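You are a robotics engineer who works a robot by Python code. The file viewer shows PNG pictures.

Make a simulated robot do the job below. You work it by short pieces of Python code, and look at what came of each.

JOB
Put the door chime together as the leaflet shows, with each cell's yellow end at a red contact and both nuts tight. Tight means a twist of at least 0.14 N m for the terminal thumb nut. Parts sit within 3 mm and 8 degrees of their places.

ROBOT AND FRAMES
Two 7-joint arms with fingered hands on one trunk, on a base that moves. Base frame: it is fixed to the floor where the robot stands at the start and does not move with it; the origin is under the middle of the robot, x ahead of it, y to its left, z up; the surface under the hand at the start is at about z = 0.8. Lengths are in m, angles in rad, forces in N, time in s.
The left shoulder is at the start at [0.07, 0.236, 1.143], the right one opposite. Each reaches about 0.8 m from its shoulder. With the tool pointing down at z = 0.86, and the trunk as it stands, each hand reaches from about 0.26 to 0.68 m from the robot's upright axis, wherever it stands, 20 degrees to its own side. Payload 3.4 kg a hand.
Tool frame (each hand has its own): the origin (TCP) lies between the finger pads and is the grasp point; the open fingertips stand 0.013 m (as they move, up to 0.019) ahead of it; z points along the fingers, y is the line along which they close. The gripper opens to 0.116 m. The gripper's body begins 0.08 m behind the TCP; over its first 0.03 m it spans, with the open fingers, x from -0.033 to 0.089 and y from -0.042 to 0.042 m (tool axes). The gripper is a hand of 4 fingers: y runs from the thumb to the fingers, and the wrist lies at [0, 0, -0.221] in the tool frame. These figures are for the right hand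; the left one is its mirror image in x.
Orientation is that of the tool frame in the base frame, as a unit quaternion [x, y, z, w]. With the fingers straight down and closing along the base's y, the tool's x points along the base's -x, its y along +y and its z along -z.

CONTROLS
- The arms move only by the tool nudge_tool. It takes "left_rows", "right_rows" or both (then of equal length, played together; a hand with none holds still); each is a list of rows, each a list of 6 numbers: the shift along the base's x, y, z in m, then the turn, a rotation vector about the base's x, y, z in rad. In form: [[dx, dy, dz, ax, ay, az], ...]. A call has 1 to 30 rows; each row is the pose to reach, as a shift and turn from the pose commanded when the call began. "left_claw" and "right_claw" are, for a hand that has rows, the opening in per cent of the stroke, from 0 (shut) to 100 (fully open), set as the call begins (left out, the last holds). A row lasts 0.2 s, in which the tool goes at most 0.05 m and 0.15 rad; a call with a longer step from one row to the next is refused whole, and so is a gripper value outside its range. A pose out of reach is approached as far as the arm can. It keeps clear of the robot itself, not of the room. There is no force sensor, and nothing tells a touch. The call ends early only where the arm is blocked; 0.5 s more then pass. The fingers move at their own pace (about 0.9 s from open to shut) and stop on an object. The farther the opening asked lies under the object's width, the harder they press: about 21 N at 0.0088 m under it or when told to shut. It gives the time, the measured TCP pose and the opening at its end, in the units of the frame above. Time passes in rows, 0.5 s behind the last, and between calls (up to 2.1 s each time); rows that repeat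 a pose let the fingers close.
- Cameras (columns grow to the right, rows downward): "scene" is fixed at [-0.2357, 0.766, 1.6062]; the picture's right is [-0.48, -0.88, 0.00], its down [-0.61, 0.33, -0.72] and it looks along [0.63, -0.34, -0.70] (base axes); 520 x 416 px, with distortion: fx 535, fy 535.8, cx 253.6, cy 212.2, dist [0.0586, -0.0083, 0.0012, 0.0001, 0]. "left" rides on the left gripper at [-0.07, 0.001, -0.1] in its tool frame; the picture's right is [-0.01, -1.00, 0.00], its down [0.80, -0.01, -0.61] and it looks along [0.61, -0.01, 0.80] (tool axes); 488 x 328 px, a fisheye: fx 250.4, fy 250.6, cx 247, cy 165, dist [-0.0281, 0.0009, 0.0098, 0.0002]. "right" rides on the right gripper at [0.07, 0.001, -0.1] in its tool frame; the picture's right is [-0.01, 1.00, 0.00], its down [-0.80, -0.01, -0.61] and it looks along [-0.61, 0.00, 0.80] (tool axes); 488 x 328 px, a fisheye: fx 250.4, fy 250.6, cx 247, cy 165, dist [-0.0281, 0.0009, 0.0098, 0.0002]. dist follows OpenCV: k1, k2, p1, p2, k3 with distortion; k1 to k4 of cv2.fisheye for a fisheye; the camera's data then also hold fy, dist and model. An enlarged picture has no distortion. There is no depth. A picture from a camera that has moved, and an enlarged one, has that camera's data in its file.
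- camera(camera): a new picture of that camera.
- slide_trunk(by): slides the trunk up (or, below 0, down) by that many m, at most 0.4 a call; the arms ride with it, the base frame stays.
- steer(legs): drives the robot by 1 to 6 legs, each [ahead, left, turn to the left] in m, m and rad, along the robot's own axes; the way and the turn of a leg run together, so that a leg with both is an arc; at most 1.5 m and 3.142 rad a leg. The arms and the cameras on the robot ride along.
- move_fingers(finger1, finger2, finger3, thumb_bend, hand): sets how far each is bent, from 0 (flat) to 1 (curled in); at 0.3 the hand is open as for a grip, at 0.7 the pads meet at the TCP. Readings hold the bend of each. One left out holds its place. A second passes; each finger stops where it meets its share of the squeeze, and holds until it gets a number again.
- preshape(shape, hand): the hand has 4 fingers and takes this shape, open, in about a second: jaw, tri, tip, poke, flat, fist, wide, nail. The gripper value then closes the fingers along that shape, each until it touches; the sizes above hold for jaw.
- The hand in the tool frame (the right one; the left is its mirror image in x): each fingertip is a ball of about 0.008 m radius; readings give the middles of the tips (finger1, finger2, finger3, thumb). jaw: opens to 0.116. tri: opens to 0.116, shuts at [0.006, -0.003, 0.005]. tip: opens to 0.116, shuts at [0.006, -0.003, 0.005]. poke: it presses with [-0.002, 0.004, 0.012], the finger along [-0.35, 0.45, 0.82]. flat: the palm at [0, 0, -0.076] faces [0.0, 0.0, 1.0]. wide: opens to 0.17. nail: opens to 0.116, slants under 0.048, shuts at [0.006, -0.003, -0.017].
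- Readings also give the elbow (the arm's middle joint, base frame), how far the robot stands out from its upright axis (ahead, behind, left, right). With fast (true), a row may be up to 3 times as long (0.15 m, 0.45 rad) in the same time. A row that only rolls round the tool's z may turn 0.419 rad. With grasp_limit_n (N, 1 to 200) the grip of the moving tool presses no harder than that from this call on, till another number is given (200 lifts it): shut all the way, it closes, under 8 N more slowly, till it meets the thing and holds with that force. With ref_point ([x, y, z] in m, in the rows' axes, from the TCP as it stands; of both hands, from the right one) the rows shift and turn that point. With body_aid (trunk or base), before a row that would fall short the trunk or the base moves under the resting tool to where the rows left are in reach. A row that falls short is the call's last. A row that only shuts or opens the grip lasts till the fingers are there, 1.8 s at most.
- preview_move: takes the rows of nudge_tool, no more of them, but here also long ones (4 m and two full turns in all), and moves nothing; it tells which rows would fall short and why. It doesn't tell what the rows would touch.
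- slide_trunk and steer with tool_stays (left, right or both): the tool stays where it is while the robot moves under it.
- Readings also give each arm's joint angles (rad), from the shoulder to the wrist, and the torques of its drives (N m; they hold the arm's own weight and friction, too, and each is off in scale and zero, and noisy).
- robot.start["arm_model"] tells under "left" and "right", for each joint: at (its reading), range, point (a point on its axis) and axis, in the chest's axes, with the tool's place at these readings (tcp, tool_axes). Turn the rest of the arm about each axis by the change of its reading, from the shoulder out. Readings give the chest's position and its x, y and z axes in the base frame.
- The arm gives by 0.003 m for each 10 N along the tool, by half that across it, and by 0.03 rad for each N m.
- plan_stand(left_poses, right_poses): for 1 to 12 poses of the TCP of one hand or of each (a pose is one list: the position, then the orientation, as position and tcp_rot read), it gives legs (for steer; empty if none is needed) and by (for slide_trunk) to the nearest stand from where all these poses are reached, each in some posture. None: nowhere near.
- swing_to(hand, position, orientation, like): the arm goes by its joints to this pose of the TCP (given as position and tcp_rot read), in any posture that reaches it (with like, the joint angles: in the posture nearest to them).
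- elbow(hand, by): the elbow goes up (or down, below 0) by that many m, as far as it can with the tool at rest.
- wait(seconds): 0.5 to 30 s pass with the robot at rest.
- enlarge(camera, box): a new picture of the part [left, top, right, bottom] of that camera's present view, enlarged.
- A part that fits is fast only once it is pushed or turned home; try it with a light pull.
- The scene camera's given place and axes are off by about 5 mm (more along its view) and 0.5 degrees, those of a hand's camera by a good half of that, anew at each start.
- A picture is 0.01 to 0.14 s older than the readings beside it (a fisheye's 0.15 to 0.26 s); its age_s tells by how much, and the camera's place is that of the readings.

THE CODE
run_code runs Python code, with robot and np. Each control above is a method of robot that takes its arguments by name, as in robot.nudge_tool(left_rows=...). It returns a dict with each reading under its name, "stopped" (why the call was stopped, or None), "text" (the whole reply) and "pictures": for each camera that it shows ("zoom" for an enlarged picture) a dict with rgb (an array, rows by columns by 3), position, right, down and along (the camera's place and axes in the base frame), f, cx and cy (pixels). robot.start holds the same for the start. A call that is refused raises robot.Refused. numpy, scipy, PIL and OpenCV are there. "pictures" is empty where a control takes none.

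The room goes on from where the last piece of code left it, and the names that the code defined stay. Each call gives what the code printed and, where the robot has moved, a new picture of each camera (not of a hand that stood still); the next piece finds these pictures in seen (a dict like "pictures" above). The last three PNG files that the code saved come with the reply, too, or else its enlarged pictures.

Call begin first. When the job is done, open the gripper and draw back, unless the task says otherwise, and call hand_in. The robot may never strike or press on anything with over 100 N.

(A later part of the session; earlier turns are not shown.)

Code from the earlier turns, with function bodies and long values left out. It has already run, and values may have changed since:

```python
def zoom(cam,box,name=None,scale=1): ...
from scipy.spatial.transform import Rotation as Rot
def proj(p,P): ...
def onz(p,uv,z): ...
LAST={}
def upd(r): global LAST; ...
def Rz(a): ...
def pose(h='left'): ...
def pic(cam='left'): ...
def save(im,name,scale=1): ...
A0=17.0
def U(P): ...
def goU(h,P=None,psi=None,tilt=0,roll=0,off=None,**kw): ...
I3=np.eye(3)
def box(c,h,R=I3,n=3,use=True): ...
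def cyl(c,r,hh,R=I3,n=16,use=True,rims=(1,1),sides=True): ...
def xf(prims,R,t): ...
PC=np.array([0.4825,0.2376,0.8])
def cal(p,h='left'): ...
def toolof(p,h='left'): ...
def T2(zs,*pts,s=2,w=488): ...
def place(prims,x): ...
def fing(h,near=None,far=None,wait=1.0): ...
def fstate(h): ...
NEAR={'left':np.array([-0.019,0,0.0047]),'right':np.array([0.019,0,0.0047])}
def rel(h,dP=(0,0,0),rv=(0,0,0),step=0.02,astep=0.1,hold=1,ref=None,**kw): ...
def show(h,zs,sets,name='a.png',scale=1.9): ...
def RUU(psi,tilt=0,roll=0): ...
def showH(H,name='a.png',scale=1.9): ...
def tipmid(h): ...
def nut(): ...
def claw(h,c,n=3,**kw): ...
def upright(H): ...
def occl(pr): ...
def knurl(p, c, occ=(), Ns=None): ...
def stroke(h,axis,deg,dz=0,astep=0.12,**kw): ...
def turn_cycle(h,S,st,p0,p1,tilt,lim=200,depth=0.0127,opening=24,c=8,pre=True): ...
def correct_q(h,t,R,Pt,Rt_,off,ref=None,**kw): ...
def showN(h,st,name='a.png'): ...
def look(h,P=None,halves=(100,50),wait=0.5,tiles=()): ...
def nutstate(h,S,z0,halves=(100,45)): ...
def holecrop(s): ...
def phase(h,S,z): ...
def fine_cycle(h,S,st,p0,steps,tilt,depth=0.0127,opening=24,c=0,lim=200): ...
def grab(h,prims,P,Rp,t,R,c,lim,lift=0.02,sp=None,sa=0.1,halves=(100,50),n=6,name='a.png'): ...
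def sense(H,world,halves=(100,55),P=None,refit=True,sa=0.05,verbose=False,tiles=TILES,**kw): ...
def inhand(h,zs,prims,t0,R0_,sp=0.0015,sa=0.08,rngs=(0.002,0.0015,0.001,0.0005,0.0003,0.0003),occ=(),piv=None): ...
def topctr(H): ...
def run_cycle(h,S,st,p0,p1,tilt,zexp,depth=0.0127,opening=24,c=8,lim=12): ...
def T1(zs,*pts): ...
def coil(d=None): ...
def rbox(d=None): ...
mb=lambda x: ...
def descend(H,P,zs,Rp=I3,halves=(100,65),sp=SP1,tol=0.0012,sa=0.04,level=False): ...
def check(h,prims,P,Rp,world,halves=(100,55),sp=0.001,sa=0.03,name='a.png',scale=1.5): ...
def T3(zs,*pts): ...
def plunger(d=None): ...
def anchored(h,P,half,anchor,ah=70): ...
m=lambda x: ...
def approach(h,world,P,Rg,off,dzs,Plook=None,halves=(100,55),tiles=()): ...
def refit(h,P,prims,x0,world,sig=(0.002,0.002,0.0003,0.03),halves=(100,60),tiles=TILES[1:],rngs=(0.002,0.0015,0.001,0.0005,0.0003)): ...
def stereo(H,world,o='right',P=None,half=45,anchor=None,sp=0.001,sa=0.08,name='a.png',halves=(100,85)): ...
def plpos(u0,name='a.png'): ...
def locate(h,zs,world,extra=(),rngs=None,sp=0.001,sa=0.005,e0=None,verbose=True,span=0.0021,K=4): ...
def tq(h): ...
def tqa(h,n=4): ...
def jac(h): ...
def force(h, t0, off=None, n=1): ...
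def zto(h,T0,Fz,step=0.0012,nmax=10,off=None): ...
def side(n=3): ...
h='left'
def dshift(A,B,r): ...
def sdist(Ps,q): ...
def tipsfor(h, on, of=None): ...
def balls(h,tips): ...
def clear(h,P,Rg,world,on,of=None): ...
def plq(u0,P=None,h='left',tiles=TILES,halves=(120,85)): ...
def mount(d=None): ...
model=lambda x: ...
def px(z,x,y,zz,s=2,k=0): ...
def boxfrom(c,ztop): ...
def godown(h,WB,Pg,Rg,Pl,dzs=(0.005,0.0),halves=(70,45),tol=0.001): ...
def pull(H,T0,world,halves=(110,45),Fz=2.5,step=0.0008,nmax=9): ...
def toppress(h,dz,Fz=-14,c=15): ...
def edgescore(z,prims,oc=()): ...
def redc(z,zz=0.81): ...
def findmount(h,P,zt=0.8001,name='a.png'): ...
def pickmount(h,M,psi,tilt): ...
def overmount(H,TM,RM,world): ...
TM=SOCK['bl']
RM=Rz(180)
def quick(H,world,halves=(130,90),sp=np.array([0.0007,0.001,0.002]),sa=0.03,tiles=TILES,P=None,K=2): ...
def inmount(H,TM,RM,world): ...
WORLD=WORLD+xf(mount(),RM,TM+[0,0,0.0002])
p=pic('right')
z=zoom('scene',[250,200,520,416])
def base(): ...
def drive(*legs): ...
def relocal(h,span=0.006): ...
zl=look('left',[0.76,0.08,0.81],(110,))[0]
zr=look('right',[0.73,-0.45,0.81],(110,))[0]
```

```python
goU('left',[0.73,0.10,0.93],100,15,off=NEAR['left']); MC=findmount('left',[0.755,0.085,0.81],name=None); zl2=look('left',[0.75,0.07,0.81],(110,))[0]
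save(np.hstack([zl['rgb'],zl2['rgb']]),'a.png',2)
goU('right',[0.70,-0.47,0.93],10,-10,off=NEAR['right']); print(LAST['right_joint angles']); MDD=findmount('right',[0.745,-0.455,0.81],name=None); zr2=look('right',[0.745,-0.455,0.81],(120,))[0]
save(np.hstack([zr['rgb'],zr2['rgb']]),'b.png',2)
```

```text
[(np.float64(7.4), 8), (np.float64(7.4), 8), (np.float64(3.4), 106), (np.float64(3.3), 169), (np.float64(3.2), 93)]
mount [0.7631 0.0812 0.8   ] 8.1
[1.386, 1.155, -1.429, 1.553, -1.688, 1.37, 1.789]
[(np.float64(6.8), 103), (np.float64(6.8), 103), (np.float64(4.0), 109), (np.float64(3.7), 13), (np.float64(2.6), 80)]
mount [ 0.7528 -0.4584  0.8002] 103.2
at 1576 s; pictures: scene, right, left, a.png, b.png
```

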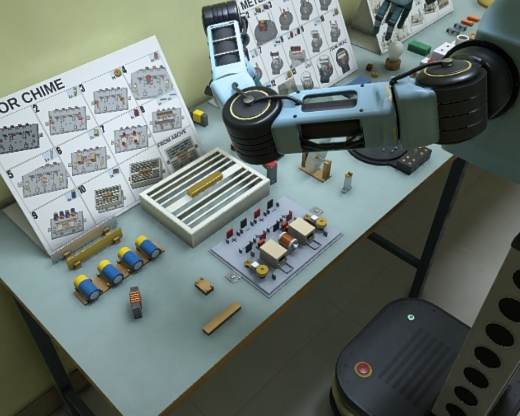

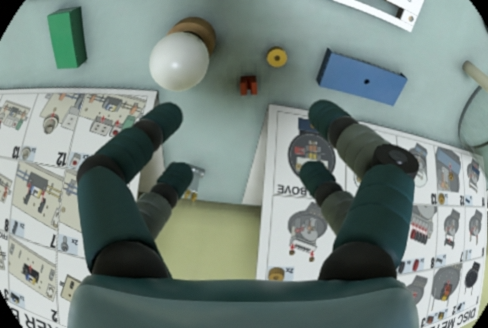

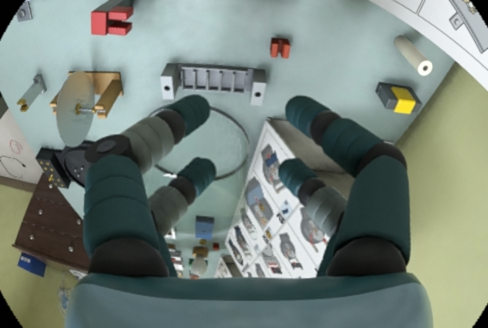

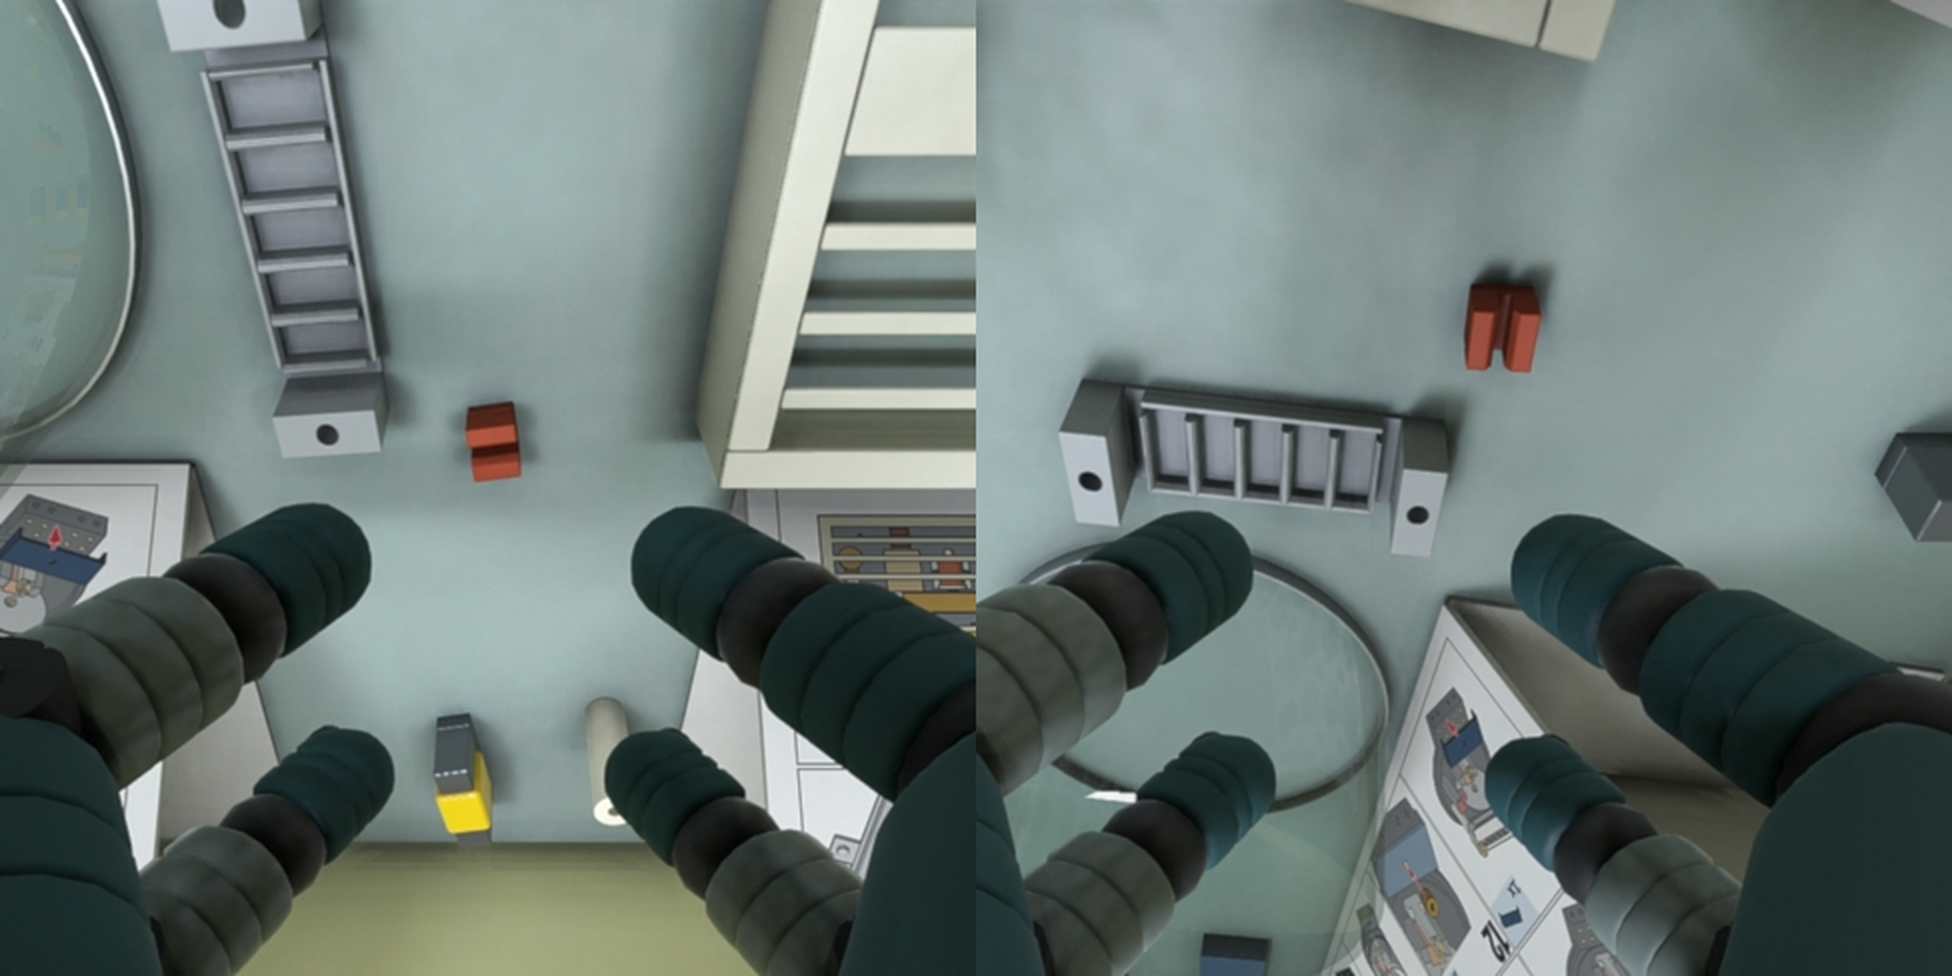

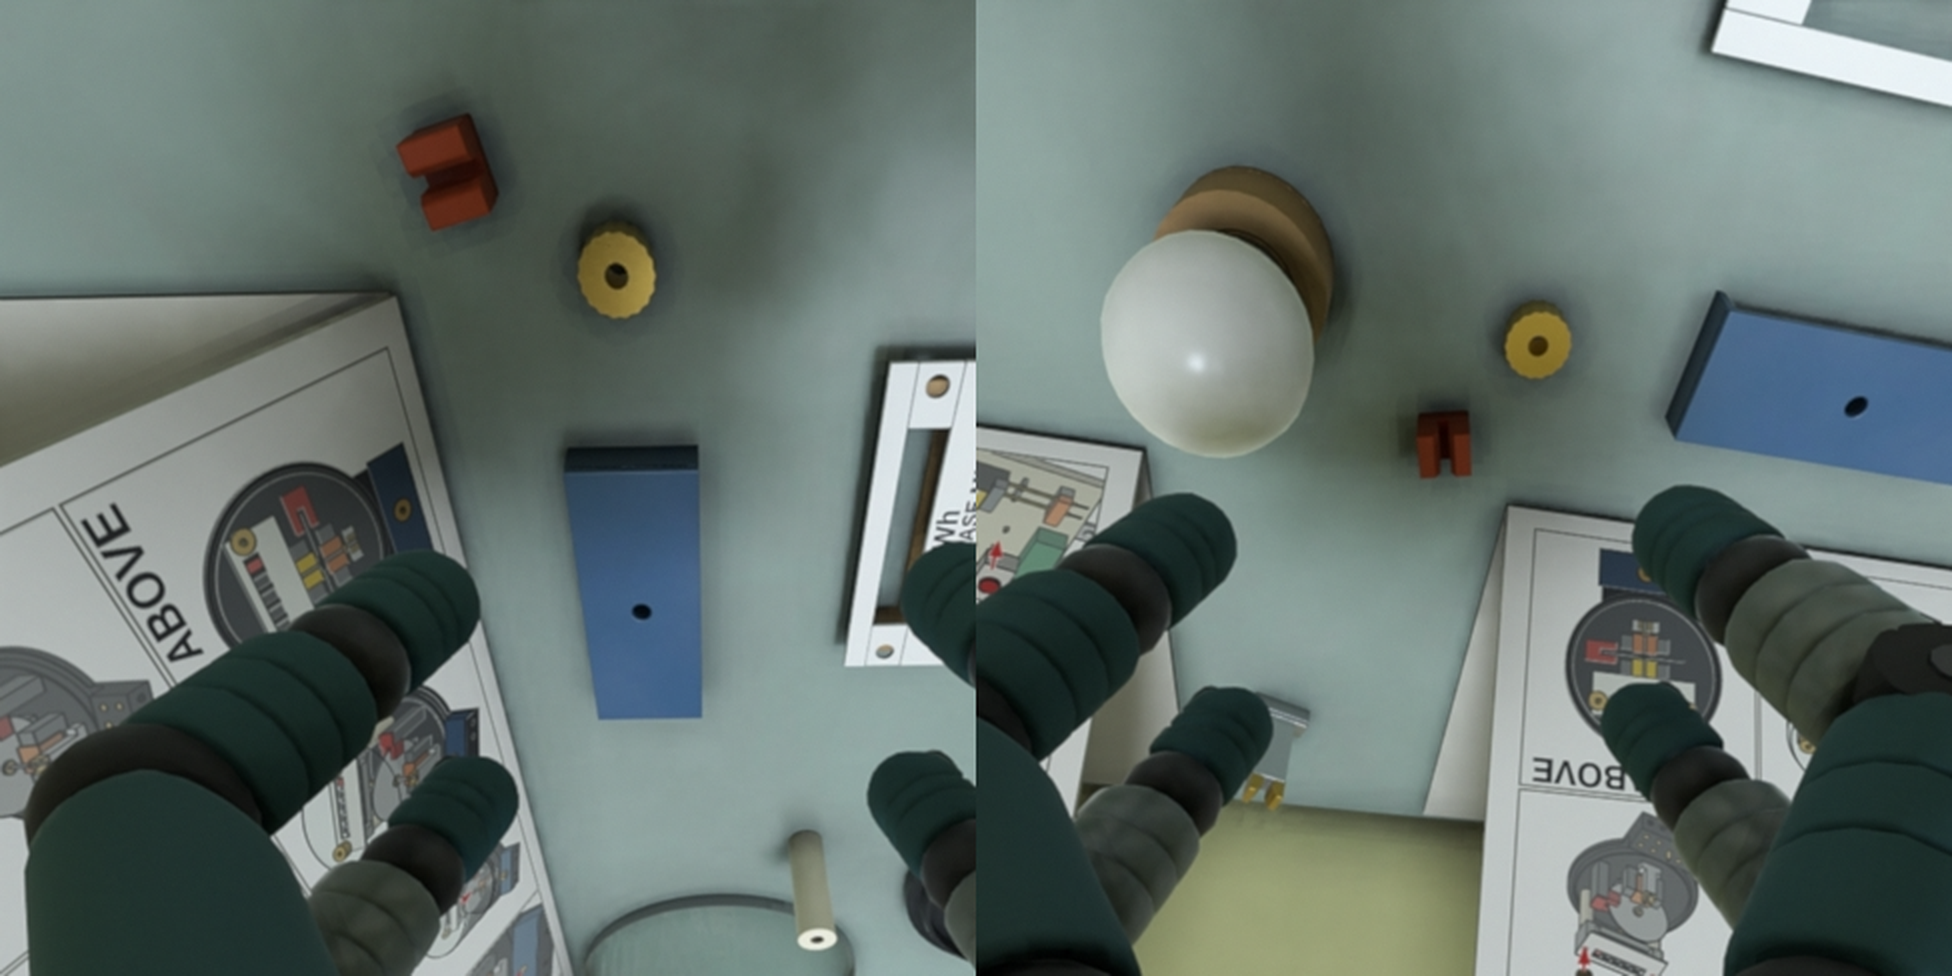

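```python
Zl=[zl,zl2]; Zr=[zr,zr2]
print('ladder block'); lb=[T2(Zl,(376,410),(1405,470)),T2(Zl,(381,451),(1446,474)),T2(Zl,(282,458),(1431,556)),T2(Zl,(274,416),(1392,553))]
print('ladder other'); T2(Zl,(230,10),(1090,481)); 
print('leaflet meter left corner'); T2(Zl,(193,463),(1447,600))
print('cover corner top'); T2(Zl,(721,486),(1595,60))
print('right: nut'); T2(Zr,(616,276),(1538,346)); print('leaflet corner'); T2(Zr,(396,296),(1507,506)); print('blue'); T2(Zr,(567,473),(1675,438)); T2(Zr,(698,470),(1729,307))
print('next leaflet corner',px(zr2,1143,449,0.801,k=1))
# bulb: centre ray and size
for zz in (0.85,0.86,0.87): a=px(zr2,1208,344,zz,k=1); b_=px(zr2,1313,344,zz,k=1); print(a.round(3),np.linalg.norm(a-b_).round(4))
print('holder',px(zr2,1243,265,0.812,k=1),px(zr2,1333,265,0.812,k=1))
# leaflet slope from two printed points
T2(Zr,(243,543),(1599,701)); T2(Zr,(60,506),(1520,786)); T2(Zr,(388,348),(1533,530))
```

```text
ladder block
[744.7  51.3 827.7] [[-0.7, 1.4], [-1.0, -1.2]]
[755.8  51.7 827.6] [[-0.2, 0.5], [-0.3, -0.4]]
[758.5  23.8 826. ] [[-0.1, 0.3], [-0.2, -0.2]]
[746.8  23.8 826.7] [[-0.6, 1.3], [-0.8, -1.1]]
ladder other
[664.6  31.4 826.7] [[-0.5, 1.1], [-0.6, -0.6]]
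leaflet meter left corner
[772.5 -10.3 803.7] [[-0.3, 0.9], [-0.5, -0.7]]
cover corner top
[757.2 141.9 844.1] [[-0.8, 1.0], [-1.0, -1.8]]
right: nut
[ 717.5 -438.2  811.2] [[-0.1, 0.4], [-0.3, -0.2]]
leaflet corner
[ 772.  -433.9  807. ] [[0.0, -0.0], [0.0, 0.0]]
blue
[ 734.6 -392.2  816.9] [[-0.0, 0.2], [-0.2, -0.1]]
[ 698.7 -390.6  812.8] [[0.1, -0.4], [0.3, 0.2]]
next leaflet corner [ 0.7743 -0.5536  0.801 ]
[ 0.714 -0.52   0.85 ] 0.024
[ 0.71  -0.518  0.86 ] 0.0226
[ 0.705 -0.515  0.87 ] 0.0212
holder [ 0.7098 -0.5185  0.812 ] [ 0.706  -0.4956  0.812 ]
[ 804.2 -399.3  861. ] [[-0.0, 0.3], [-0.1, -0.1]]
[ 817.7 -424.1  888. ] [[-0.0, 0.4], [-0.2, -0.2]]
[ 774.6 -424.8  815. ] [[0.0, -0.2], [0.1, 0.1]]
at 1576 s; pictures: none, as the robot has not moved
```

```python
print(px(zl,735,490,0.803),px(zl,683,728,0.801),px(zl,277,765,0.801))
sl=np.arctan2(817.7-772,888-807)
def leaflet(u0,v0,v1):
    Rl=Rot.from_euler('y',sl).as_matrix(); c=np.array([u0,(v0+v1)/2,0.805])+Rl@np.array([0.05,0,0.16]); return box(c,[0.05,abs(v1-v0)/2,0.165],Rl,use=False)
def sph(c,r): return dict(t='o',c=np.array(c,float),r=r,R=I3,use=False)
_sd=sdist
def sdist(Ps,q): return np.linalg.norm(Ps-q['c'],axis=1)-q['r'] if q['t']=='o' else _sd(Ps,q)
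def bodypts(h):
    s=1 if h=='right' else -1; L=[]
    for x in np.linspace(-0.033,0.089,9):
        for y in np.linspace(-0.042,0.042,5):
            for z in (-0.08,-0.11): L.append([s*x,y,z])
    for z in (-0.13,-0.16,-0.19,-0.22,-0.25):
        for a in np.linspace(0,2*np.pi,12,endpoint=False): L.append([0.05*np.cos(a),0.05*np.sin(a),z])
    return np.array(L)
def clearall(h,P,Rg,world,on,of=None,det=False,off=None):
    t=np.array(P)-Rg@(NEAR[h] if off is None else off); res=[]
    for Ps,r in balls(h,tipsfor(h,on,of))+[(bodypts(h),0)]:
        Pw=Ps@Rg.T+t; ds=[(sdist(Pw,q)-r).min() for q in world]; i=int(np.argmin(ds)); res.append((round(float(ds[i])*1000,1),i))
    return res if det else min(res)[0]
lad=np.array([0.7512,0.0377]); la2=np.array([0.6646,0.0314]); ya=np.degrees(np.arctan2(*(lad-la2)[::-1]))
OC=[box([*lad,0.814],[0.006,0.0145,0.014],Rz(ya)),box([*((lad+la2)/2),0.807],[0.045,0.0145,0.007],Rz(ya)),box([*la2,0.814],[0.006,0.0145,0.014],Rz(ya)),
    box([0.672,0.255,0.823],[0.085,0.114,0.023]),leaflet(0.772,-0.010,-0.434),leaflet(px(zl,735,490,0.803)[0],px(zl,735,490,0.803)[1]-0.002,0.6),box([0.7,0,0.79],[1,1,0.01])]
OD=[leaflet(0.772,-0.010,-0.435),leaflet(0.772,-0.553,-0.9),sph([0.711,-0.518,0.855],0.024),cyl([0.709,-0.518,0.807],0.025,0.007),cyl([0.709,-0.518,0.825],0.013,0.02),cyl([0.7175,-0.4382,0.806],0.0095,0.006),box([0.717,-0.345,0.808],[0.019,0.047,0.009]),box([0.7,0,0.79],[1,1,0.01])]
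def search(h,M,OB,base_):
    P=np.array(M[:3])+[0,0,0.0118]; s=1 if h=='left' else -1
    for k in range(4):
        out=[]
        for dp in (-15,-10,-5,0,5,10,15):
            for tl in (-3,0,3,8,14,20):
                for ro in (-12,-8,-4,0,4,8,12):
                    c=clearall(h,P,RUU(base_+90*k+dp,s*tl,ro),OB[:-1],0.021); out.append((min(c,6)-0.1*abs(dp)-0.15*abs(ro)-0.03*abs(tl),c,dp,tl,ro))
        out.sort(reverse=True); print(round(base_+90*k),[(o[1],o[2:]) for o in out[:4]],'plain',clearall(h,P,RUU(base_+90*k,s*3),OB[:-1],0.021,det=True))
search('left',MC,OC,8.1); search('right',MDD,OD,13.2)
```

```text
[0.7816 0.1587 0.803 ] [0.8912 0.1599 0.801 ] [ 0.914  -0.0121  0.801 ]
8 [(4.4, (-5, 20, 4)), (4.9, (-5, 20, 8)), (3.7, (-5, 20, 0)), (2.8, (0, 20, 0))] plain [(5.7, 3), (11.2, 3), (-2.5, 1), (2.8, 0), (23.5, 5)]
98 [(-3.8, (-15, 14, 0)), (-3.7, (-15, 8, -4)), (-4.0, (-15, 20, 0)), (-3.7, (-15, 14, 4))] plain [(18.4, 0), (-13.1, 0), (22.1, 0), (32.1, 0), (32.2, 5)]
188 [(6.8, (10, 0, 0)), (6.8, (10, -3, 0)), (6.1, (10, 3, 0)), (5.1, (5, -3, 0))] plain [(1.2, 0), (39.1, 0), (19.1, 5), (6.1, 3), (38.1, 5)]
278 [(16.8, (0, 0, 0)), (16.9, (0, 3, 0)), (16.1, (0, -3, 0)), (16.0, (0, 8, 0))] plain [(32.1, 0), (19.4, 3), (16.9, 3), (17.3, 0), (24.1, 4)]
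13 [(-1.2, (15, 20, 0)), (-1.7, (15, 20, -4)), (-2.2, (15, 20, 4)), (-2.7, (10, 20, -4))] plain [(12.9, 5), (-13.3, 0), (24.8, 0), (17.2, 2), (15.5, 2)]
103 [(1.5, (0, 14, 4)), (1.9, (-5, 14, 4)), (0.6, (0, 14, 0)), (1.1, (-5, 8, 4))] plain [(11.9, 5), (-2.0, 5), (-0.6, 0), (4.3, 0), (17.6, 2)]
193 [(-2.3, (15, 3, 4)), (-3.5, (15, 3, 0)), (-2.4, (15, 3, 8)), (-3.3, (15, 8, -4))] plain [(21.6, 2), (-16.2, 2), (-4.5, 5), (13.3, 5), (1.1, 0)]
283 [(0.4, (-15, 20, -8)), (0.3, (-15, 20, -12)), (-1.0, (-15, 20, -4)), (-1.7, (-15, 20, 0))] plain [(0.2, 0), (36.8, 0), (-19.4, 2), (11.5, 5), (22.0, 2)]
at 1576 s; pictures: none, as the robot has not moved
```

```python
h='left'; MC[3]=np.radians(188.1); M=MC; WB=place(mount(),M); Pg=np.array(M[:3])+[0,0,0.0118]; Rg=RUU(196,-1); Pl=np.array(M[:3])+[0,0,0.008]
print([clearall(h,Pg+[0,0,dz],Rg,OC[:-1],0.021,det=True) for dz in (0,0.02,0.05,0.1)])
claw(h,19,3,grasp_limit_n=10); goU(h,[0.73,0.083,0.93],196,-1,off=NEAR[h]); goU(h,Pg+[0,0,0.05],196,-1,off=NEAR[h],step=0.012); print(LAST[h+'_joint angles'])
zs,t,R=approach(h,WB,Pg,Rg,NEAR[h],[0.028,0.014,None],Plook=Pl,halves=(70,40)); show(h,zs,[(WB,(0,255,0))],scale=1.2); save(pic(h)['rgb'],'b.png',2.5)
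```

```text
[[(6.1, 0), (44.0, 0), (17.0, 5), (6.8, 3), (33.0, 5)], [(8.6, 0), (45.0, 0), (24.3, 5), (18.5, 3), (41.2, 5)], [(29.4, 0), (48.6, 4), (35.7, 5), (35.6, 3), (54.5, 5)], [(73.2, 4), (58.1, 4), (54.0, 5), (70.1, 3), (77.8, 5)]]
[1.271, 0.37, -1.323, 0.942, -1.866, 1.524, 2.395]
  cam shift mm [ 0.3 -0.3 -0.5] deg [0.06 0.05 0.07] sd [0.28 0.23 0.41] score/pt 7.82 n 180
  move mm [  1.72  -1.5  -20.94] deg [-0.06 -0.02 -0.07]
  move mm [  0.23   0.46 -14.39] deg [ 0.05 -0.12  0.01]
AT [-0.4   0.44 14.59] [0.1 0.  0. ]
at 1587 s; pictures: scene, left, a.png, b.png
```

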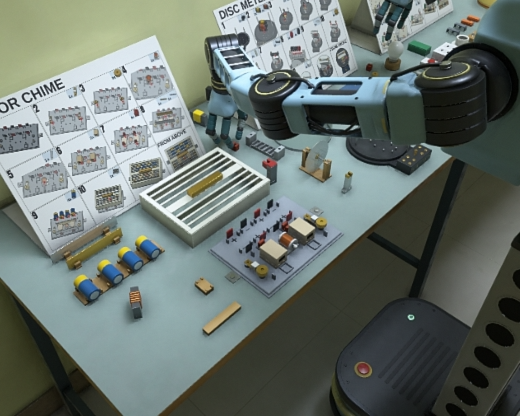

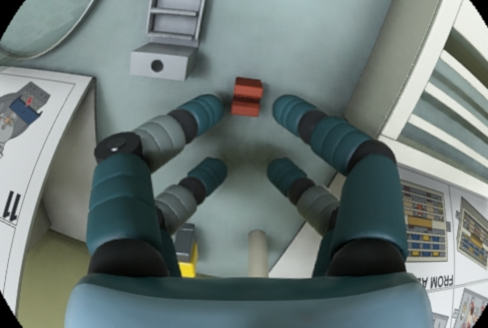

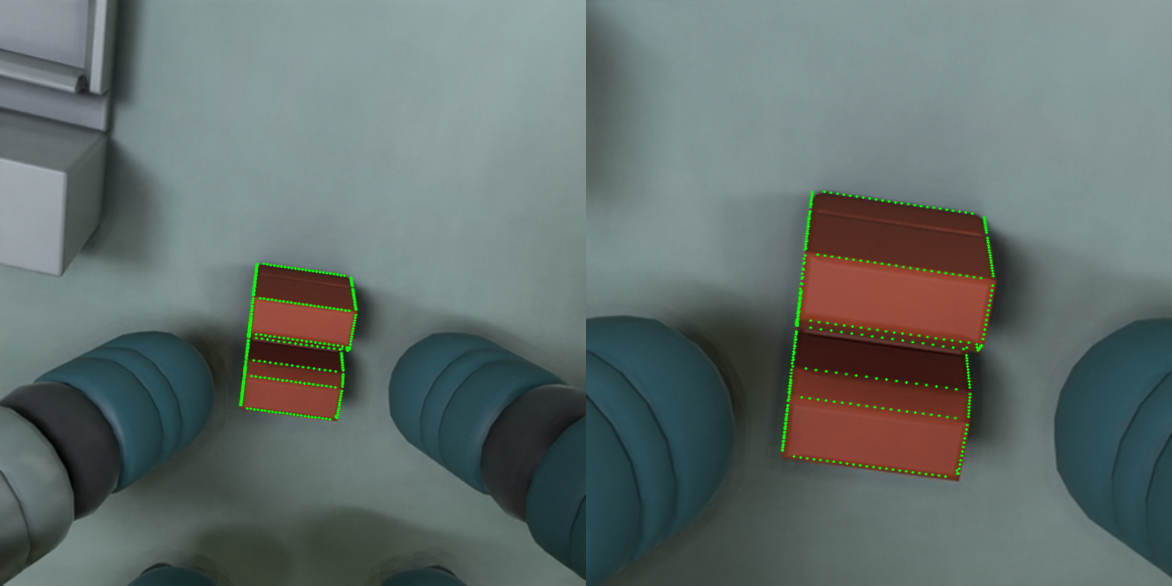

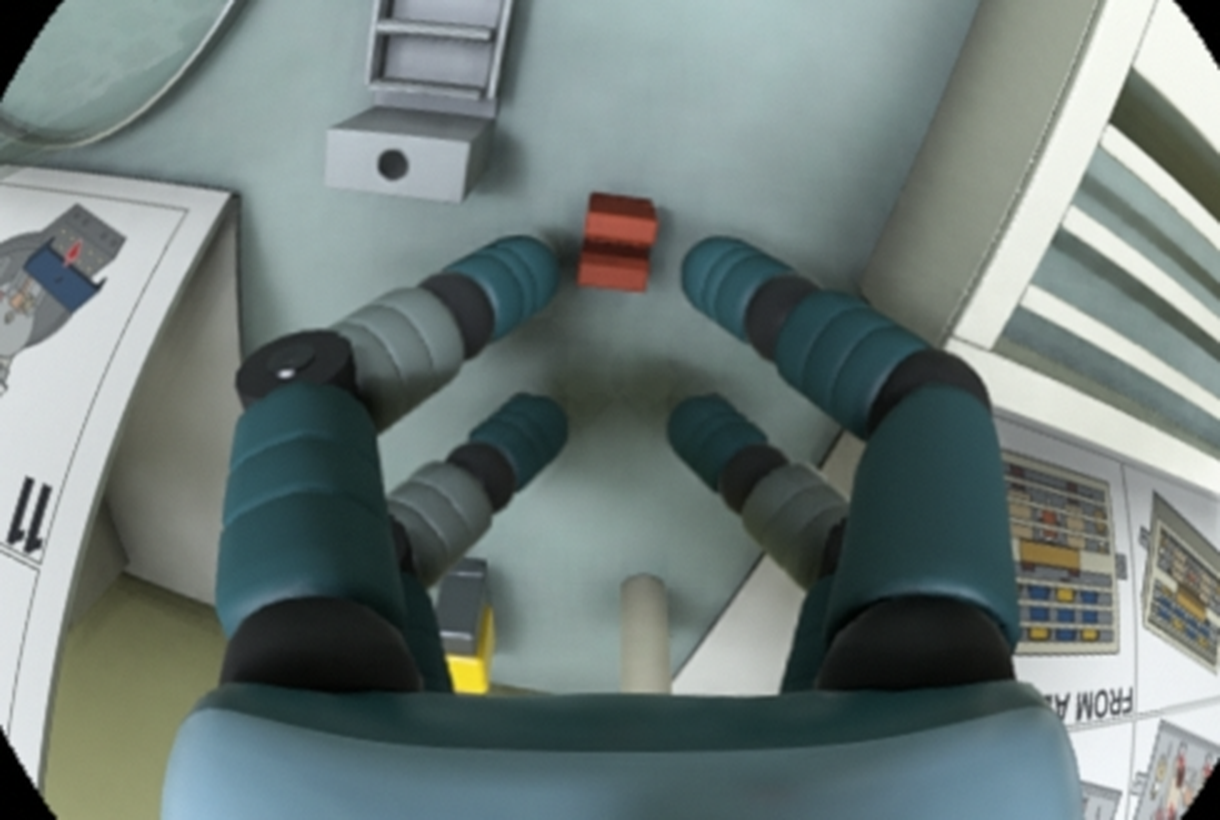

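```python
Pg=np.array(M[:3])+[0,0,0.0121]
zs,t,R=godown(h,WB,Pg,Rg,Pl,dzs=(0.006,0.0))
assert np.linalg.norm(t+R@NEAR[h]-Pg)<0.0016
HC=grab(h,mount(),M[:3],Rz(193),t,R,3,10,lift=0.02,halves=(70,40),name='b.png')
```

```text
cam shift mm [ 1.5  0.3 -1.8] deg [0.11 0.06 0.18] sd [0.17 0.12 0.37] score/pt 7.63 n 186
  move mm [ 0.2  -0.54 -7.62] deg [-0.11  0.   -0.07]
  move mm [-0.18 -0.52 -5.62] deg [-0.03 -0.1  -0.09]
AT [ 0.31 -0.81  0.28] [-0.3 -0.2  0. ]
expect [-18.8893  -0.9376  17.0757]
w 0.0096 [0.67, 0.72, 0.72, 0.67] [[-19.3, 13.0, 4.1], [18.9, 6.9, 1.0], [18.8, -5.7, 1.1], [-18.6, -10.9, 3.6]]
w 0.0096 [0.67, 0.72, 0.72, 0.67] [[-19.3, 13.0, 4.1], [19.4, 6.4, 1.6], [18.8, -5.7, 1.1], [-18.6, -10.9, 3.6]]
  in hand mm [-18.43   0.33  16.94] slid [ 0.31  0.39 -0.12] turned deg [ 2.   0.7 -1.2] sd [0.7 0.3 0.5]
rpy [  -1.9133    0.7648 -166.0394]
at 1593 s; pictures: scene, left, b.png
```

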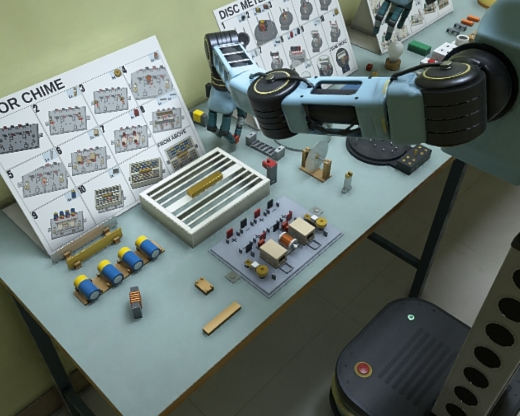

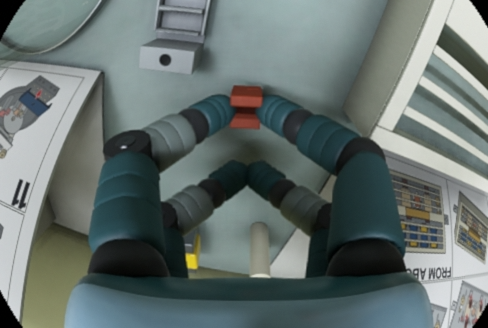

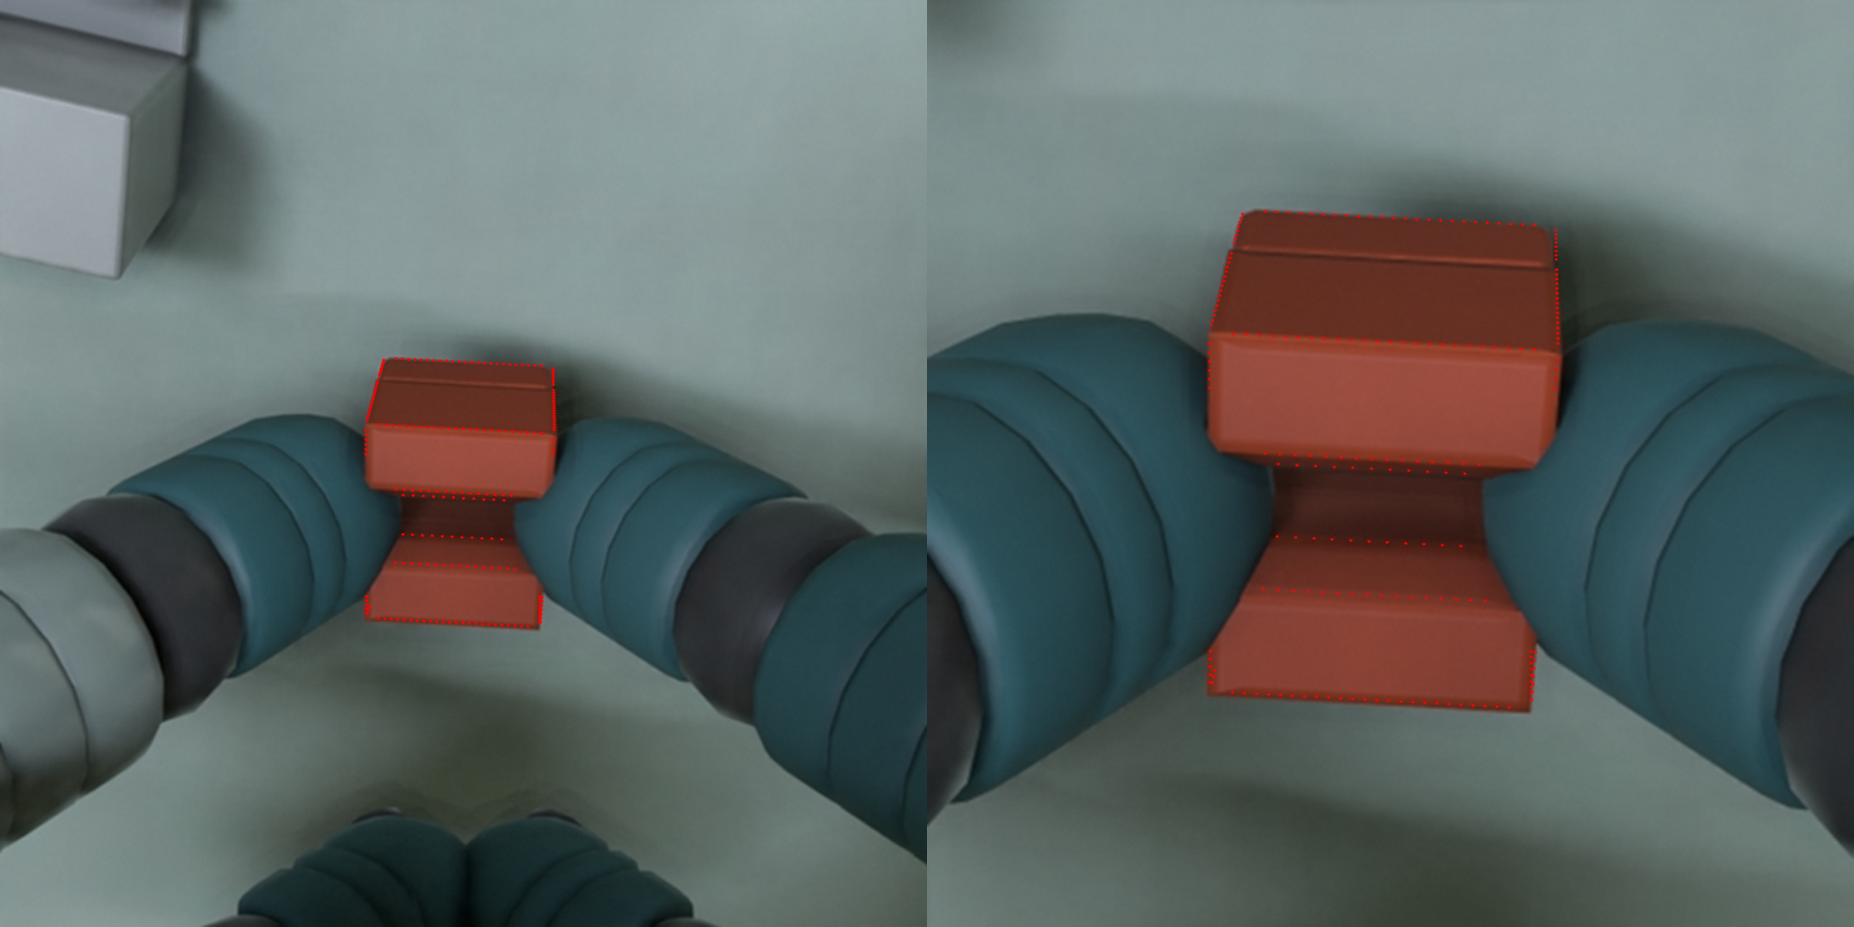

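```python
rel(h,[0,0,0.05],step=0.012); rel(h,[-0.05,0,0.06],step=0.02); goU(h,[0.60,0.18,0.95],150,0,off=NEAR[h],step=0.02)
h='right'; goU(h,[0.66,-0.44,0.95],93,0,off=NEAR[h])
upd(robot.move_fingers(hand=h,finger1=0.6,thumb_bend=0.6,finger2=0.5,finger3=0.0)); upd(robot.wait(seconds=2))
upd(robot.move_fingers(hand=h,finger2=1.0)); upd(robot.wait(seconds=3)); fstate(h)
upd(robot.move_fingers(hand=h,finger3=1.0)); upd(robot.wait(seconds=6)); fstate(h)
fing(h,near=0.625,wait=2); fstate(h); save(pic(h)['rgb'],'a.png',2.5)
b=pic('scene'); uv=proj(b,pose(h)[0]); print(uv)
```

```text
w 0.0299 [0.6, 0.94, 0.0, 0.6] [[19.2, 22.2, 5.6], [-19.0, -21.8, -29.8], [-19.5, -95.1, -13.8], [17.9, -21.4, 5.2]]
w 0.0299 [0.6, 0.98, 0.59, 0.6] [[19.2, 22.2, 5.6], [-19.2, -18.5, -40.1], [-19.1, -20.0, 13.2], [17.9, -21.4, 5.2]]
w 0.024 [0.62, 0.98, 0.66, 0.62] [[18.2, 18.8, 5.6], [-18.6, -18.5, -40.5], [-19.6, -11.2, 9.5], [17.8, -18.3, 5.0]]
[399.5765  33.5821]
at 1619 s; pictures: scene, right, left, a.png
```

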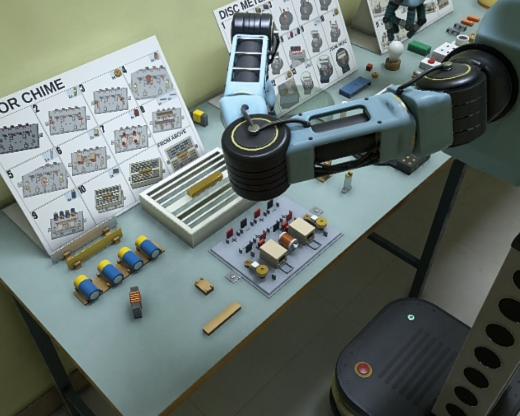

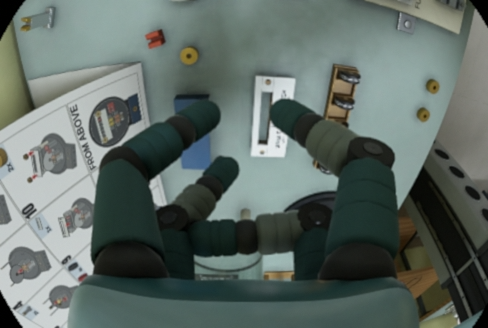

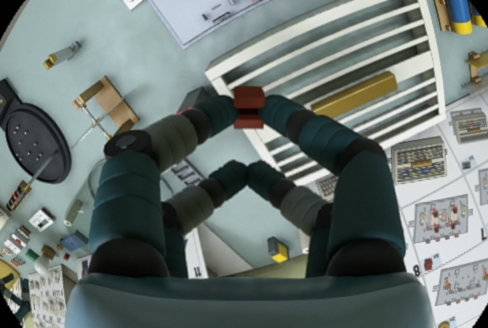

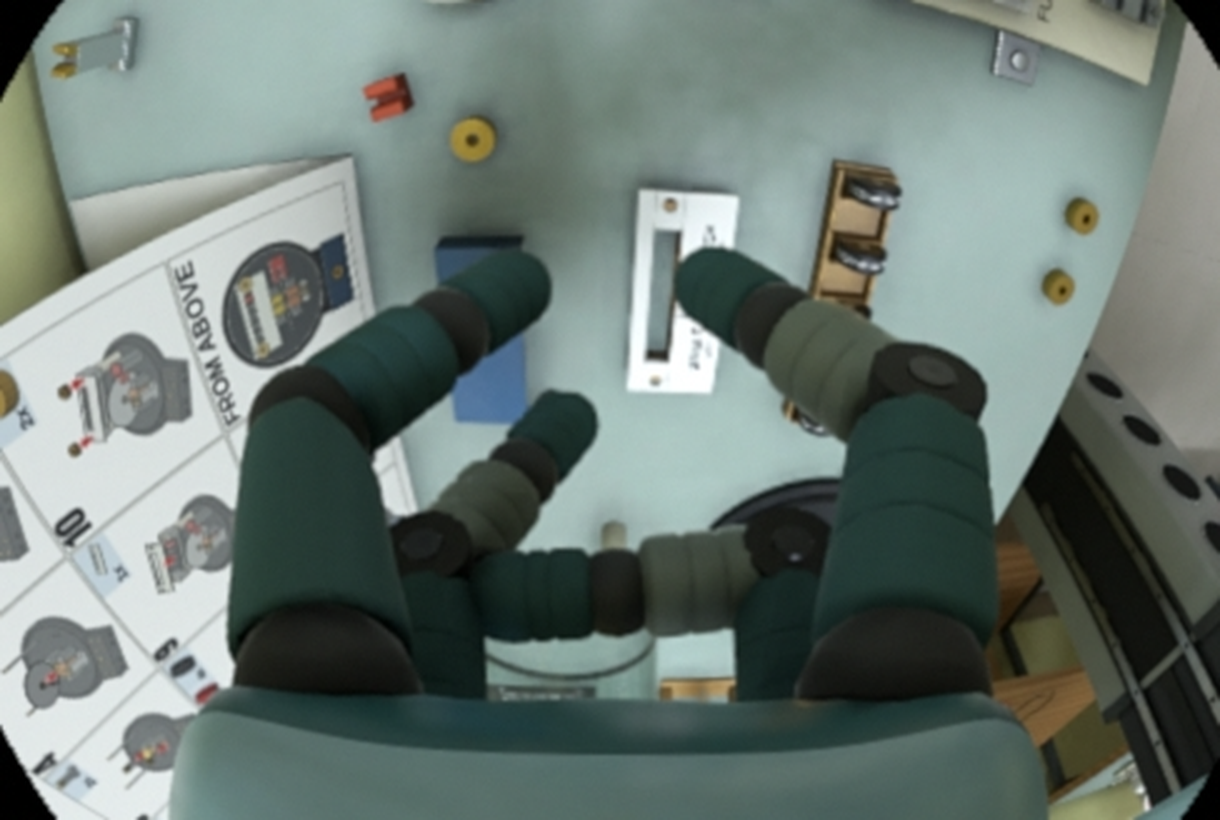

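```python
upd(robot.wait(seconds=8)); fstate(h)
p=cal(pic(h),h); t,R=toolof(p,h)
def ontool(p,uv,x,h):
    t,R=toolof(p,h); a=onz(p,uv,p['position'][2]-0.1); o=R.T@(p['position']-t); d=R.T@(a-p['position']); return ((o+d*(x-o[0])/d[0])*1000).round(1)
for uv,x in (((430,548),-0.029),((785,545),-0.029),((925,372),0.029),((305,400),0.019),((232,600),0.019),((995,600),0.019),((985,390),0.019),((252,410),0.019)): print(uv,ontool(p,(uv[0]/2.5,uv[1]/2.5),x,h))
print(ontool(p,(430/2.5,548/2.5),-0.009,h),ontool(p,(785/2.5,545/2.5),-0.009,h))
print([ (B[0][14]*1000).round(1) for B in balls(h,np.array(LAST['right_fingertips']))])
save(p['rgb'],'a.png',2.5)
```

```text
w 0.024 [0.62, 1.0, 0.82, 0.62] [[18.2, 18.8, 5.6], [-18.7, -19.8, -42.7], [-18.5, 8.5, -12.6], [17.8, -18.3, 5.0]]
(430, 548) [-29.  -39.4 -19.1]
(785, 545) [-29.   35.2 -18.9]
(925, 372) [ 29.   40.1 -41.1]
(305, 400) [ 19.  -46.7 -31.7]
(232, 600) [ 19.  -41.5 -69.1]
(995, 600) [ 19.   41.4 -69.6]
(985, 390) [ 19.   59.  -30.9]
(252, 410) [ 19.  -55.8 -34. ]
[ -9. -31. -36.] [ -9.   28.4 -35.8]
[array([ 18.2,  44.7, -37.2]), array([-18.7,  29.6, -35. ]), array([-18.5, -36. , -35.4]), array([ 17.8, -45. , -37.3])]
at 1627 s; pictures: scene, a.png
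```

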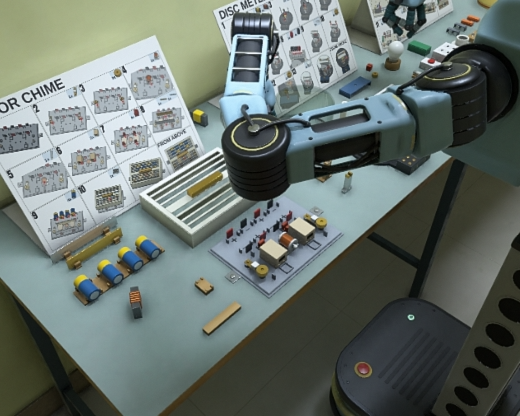

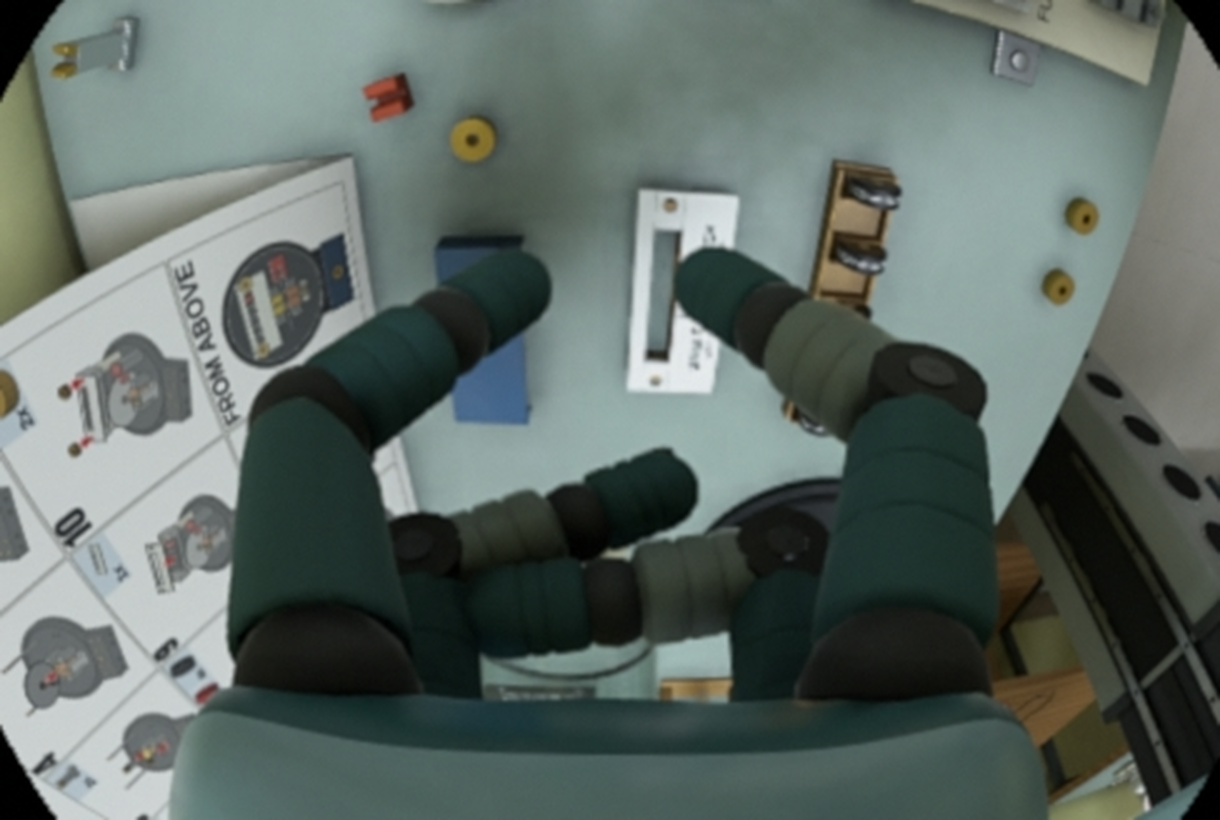

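```python
def clearT(h,P,Rg,world,tips=None):
    t=np.array(P)-Rg@NEAR[h]; res=[]; tips=np.array(LAST[h+'_fingertips']) if tips is None else tips
    for Ps,r in balls(h,tips)+[(bodypts(h),0)]:
        Pw=Ps@Rg.T+t; ds=[(sdist(Pw,q)-r).min() for q in world]; i=int(np.argmin(ds)); res.append((round(float(ds[i])*1000,1),i))
    return res
P=np.array(MDD[:3])+[0,0,0.012]
for b0 in (103.2,283.2):
    out=[]
    for dp in (-15,-10,-5,0,5):
        for tl in (-5,0,3,6,10,14):
            for ro in (-4,0,4,8):
                c=min(clearT(h,P,RUU(b0+dp,-tl,ro),OD[:-1]))[0]; out.append((min(c,9)-0.1*abs(dp)-0.2*abs(ro),c,dp,tl,ro))
    out.sort(reverse=True); print(b0,[o[1:] for o in out[:8]])
print(clearT(h,P,RUU(98,-6,0),OD[:-1]))
```

```text
103.2 [(7.3, 0, 10, 0), (8.1, 0, 3, 8), (7.3, 0, 6, 4), (7.2, 0, 10, 4), (7.5, -5, 6, 4), (8.1, -5, 3, 8), (7.9, -5, 0, 8), (6.9, -5, 3, 4)]
283.2 [(1.2, -15, 14, 4), (-0.2, -15, 14, 0), (-0.9, -10, 14, 4), (0.3, -15, 14, 8), (-1.3, -15, 14, -4), (-1.0, -10, 14, 8), (-2.8, -10, 14, 0), (-0.9, -15, 10, 8)]
[(9.4, 5), (24.2, 0), (3.7, 0), (9.4, 0), (13.9, 2)]
at 1627 s; pictures: none, as the robot has not moved
```

```python
M=list(MDD); WB=place(mount(),M); Pg=np.array(M[:3])+[0,0,0.012]; Rg=RUU(103.2,-10); Pl=np.array(M[:3])+[0,0,0.008]
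print([min(clearT(h,Pg+[0,0,dz],Rg,OD[:-1])) for dz in (0,0.01,0.02,0.04,0.06,0.1)])
goU(h,Pg+[0,0,0.11],103.2,-10,off=NEAR[h]); goU(h,Pg+[0,0,0.05],103.2,-10,off=NEAR[h],step=0.012); print(LAST[h+'_joint angles']); fstate(h)
zs,t,R=approach(h,WB,Pg,Rg,NEAR[h],[0.028,0.014,None],Plook=Pl,halves=(70,40)); show(h,zs,[(WB,(0,255,0))],scale=1.2); save(pic(h)['rgb'],'b.png',2.5)
zoom('scene',[350,0,450,90],'c.png',1.6);
```

```text
[(7.3, 0), (8.9, 2), (11.1, 0), (17.4, 0), (25.3, 0), (43.0, 0)]
[1.335, 0.824, -1.48, 1.005, -1.489, 1.424, -0.075]
w 0.0239 [0.62, 1.0, 0.85, 0.62] [[18.2, 18.8, 5.6], [-19.5, -18.4, -43.9], [-19.0, 10.6, -16.7], [17.8, -18.3, 5.0]]
  cam shift mm [-0.1 -0.7  0.1] deg [-0.08 -0.06  0.  ] sd [0.25 0.31 0.39] score/pt 7.07 n 156
  move mm [  0.49   1.52 -22.91] deg [0.22 0.05 0.11]
  move mm [ -0.38  -0.43 -13.62] deg [0.14 0.09 0.12]
AT [-0.28 -0.18 14.57] [ 0.3  0.4 -0.1]
at 1634 s; pictures: scene, right, a.png, b.png, c.png
```

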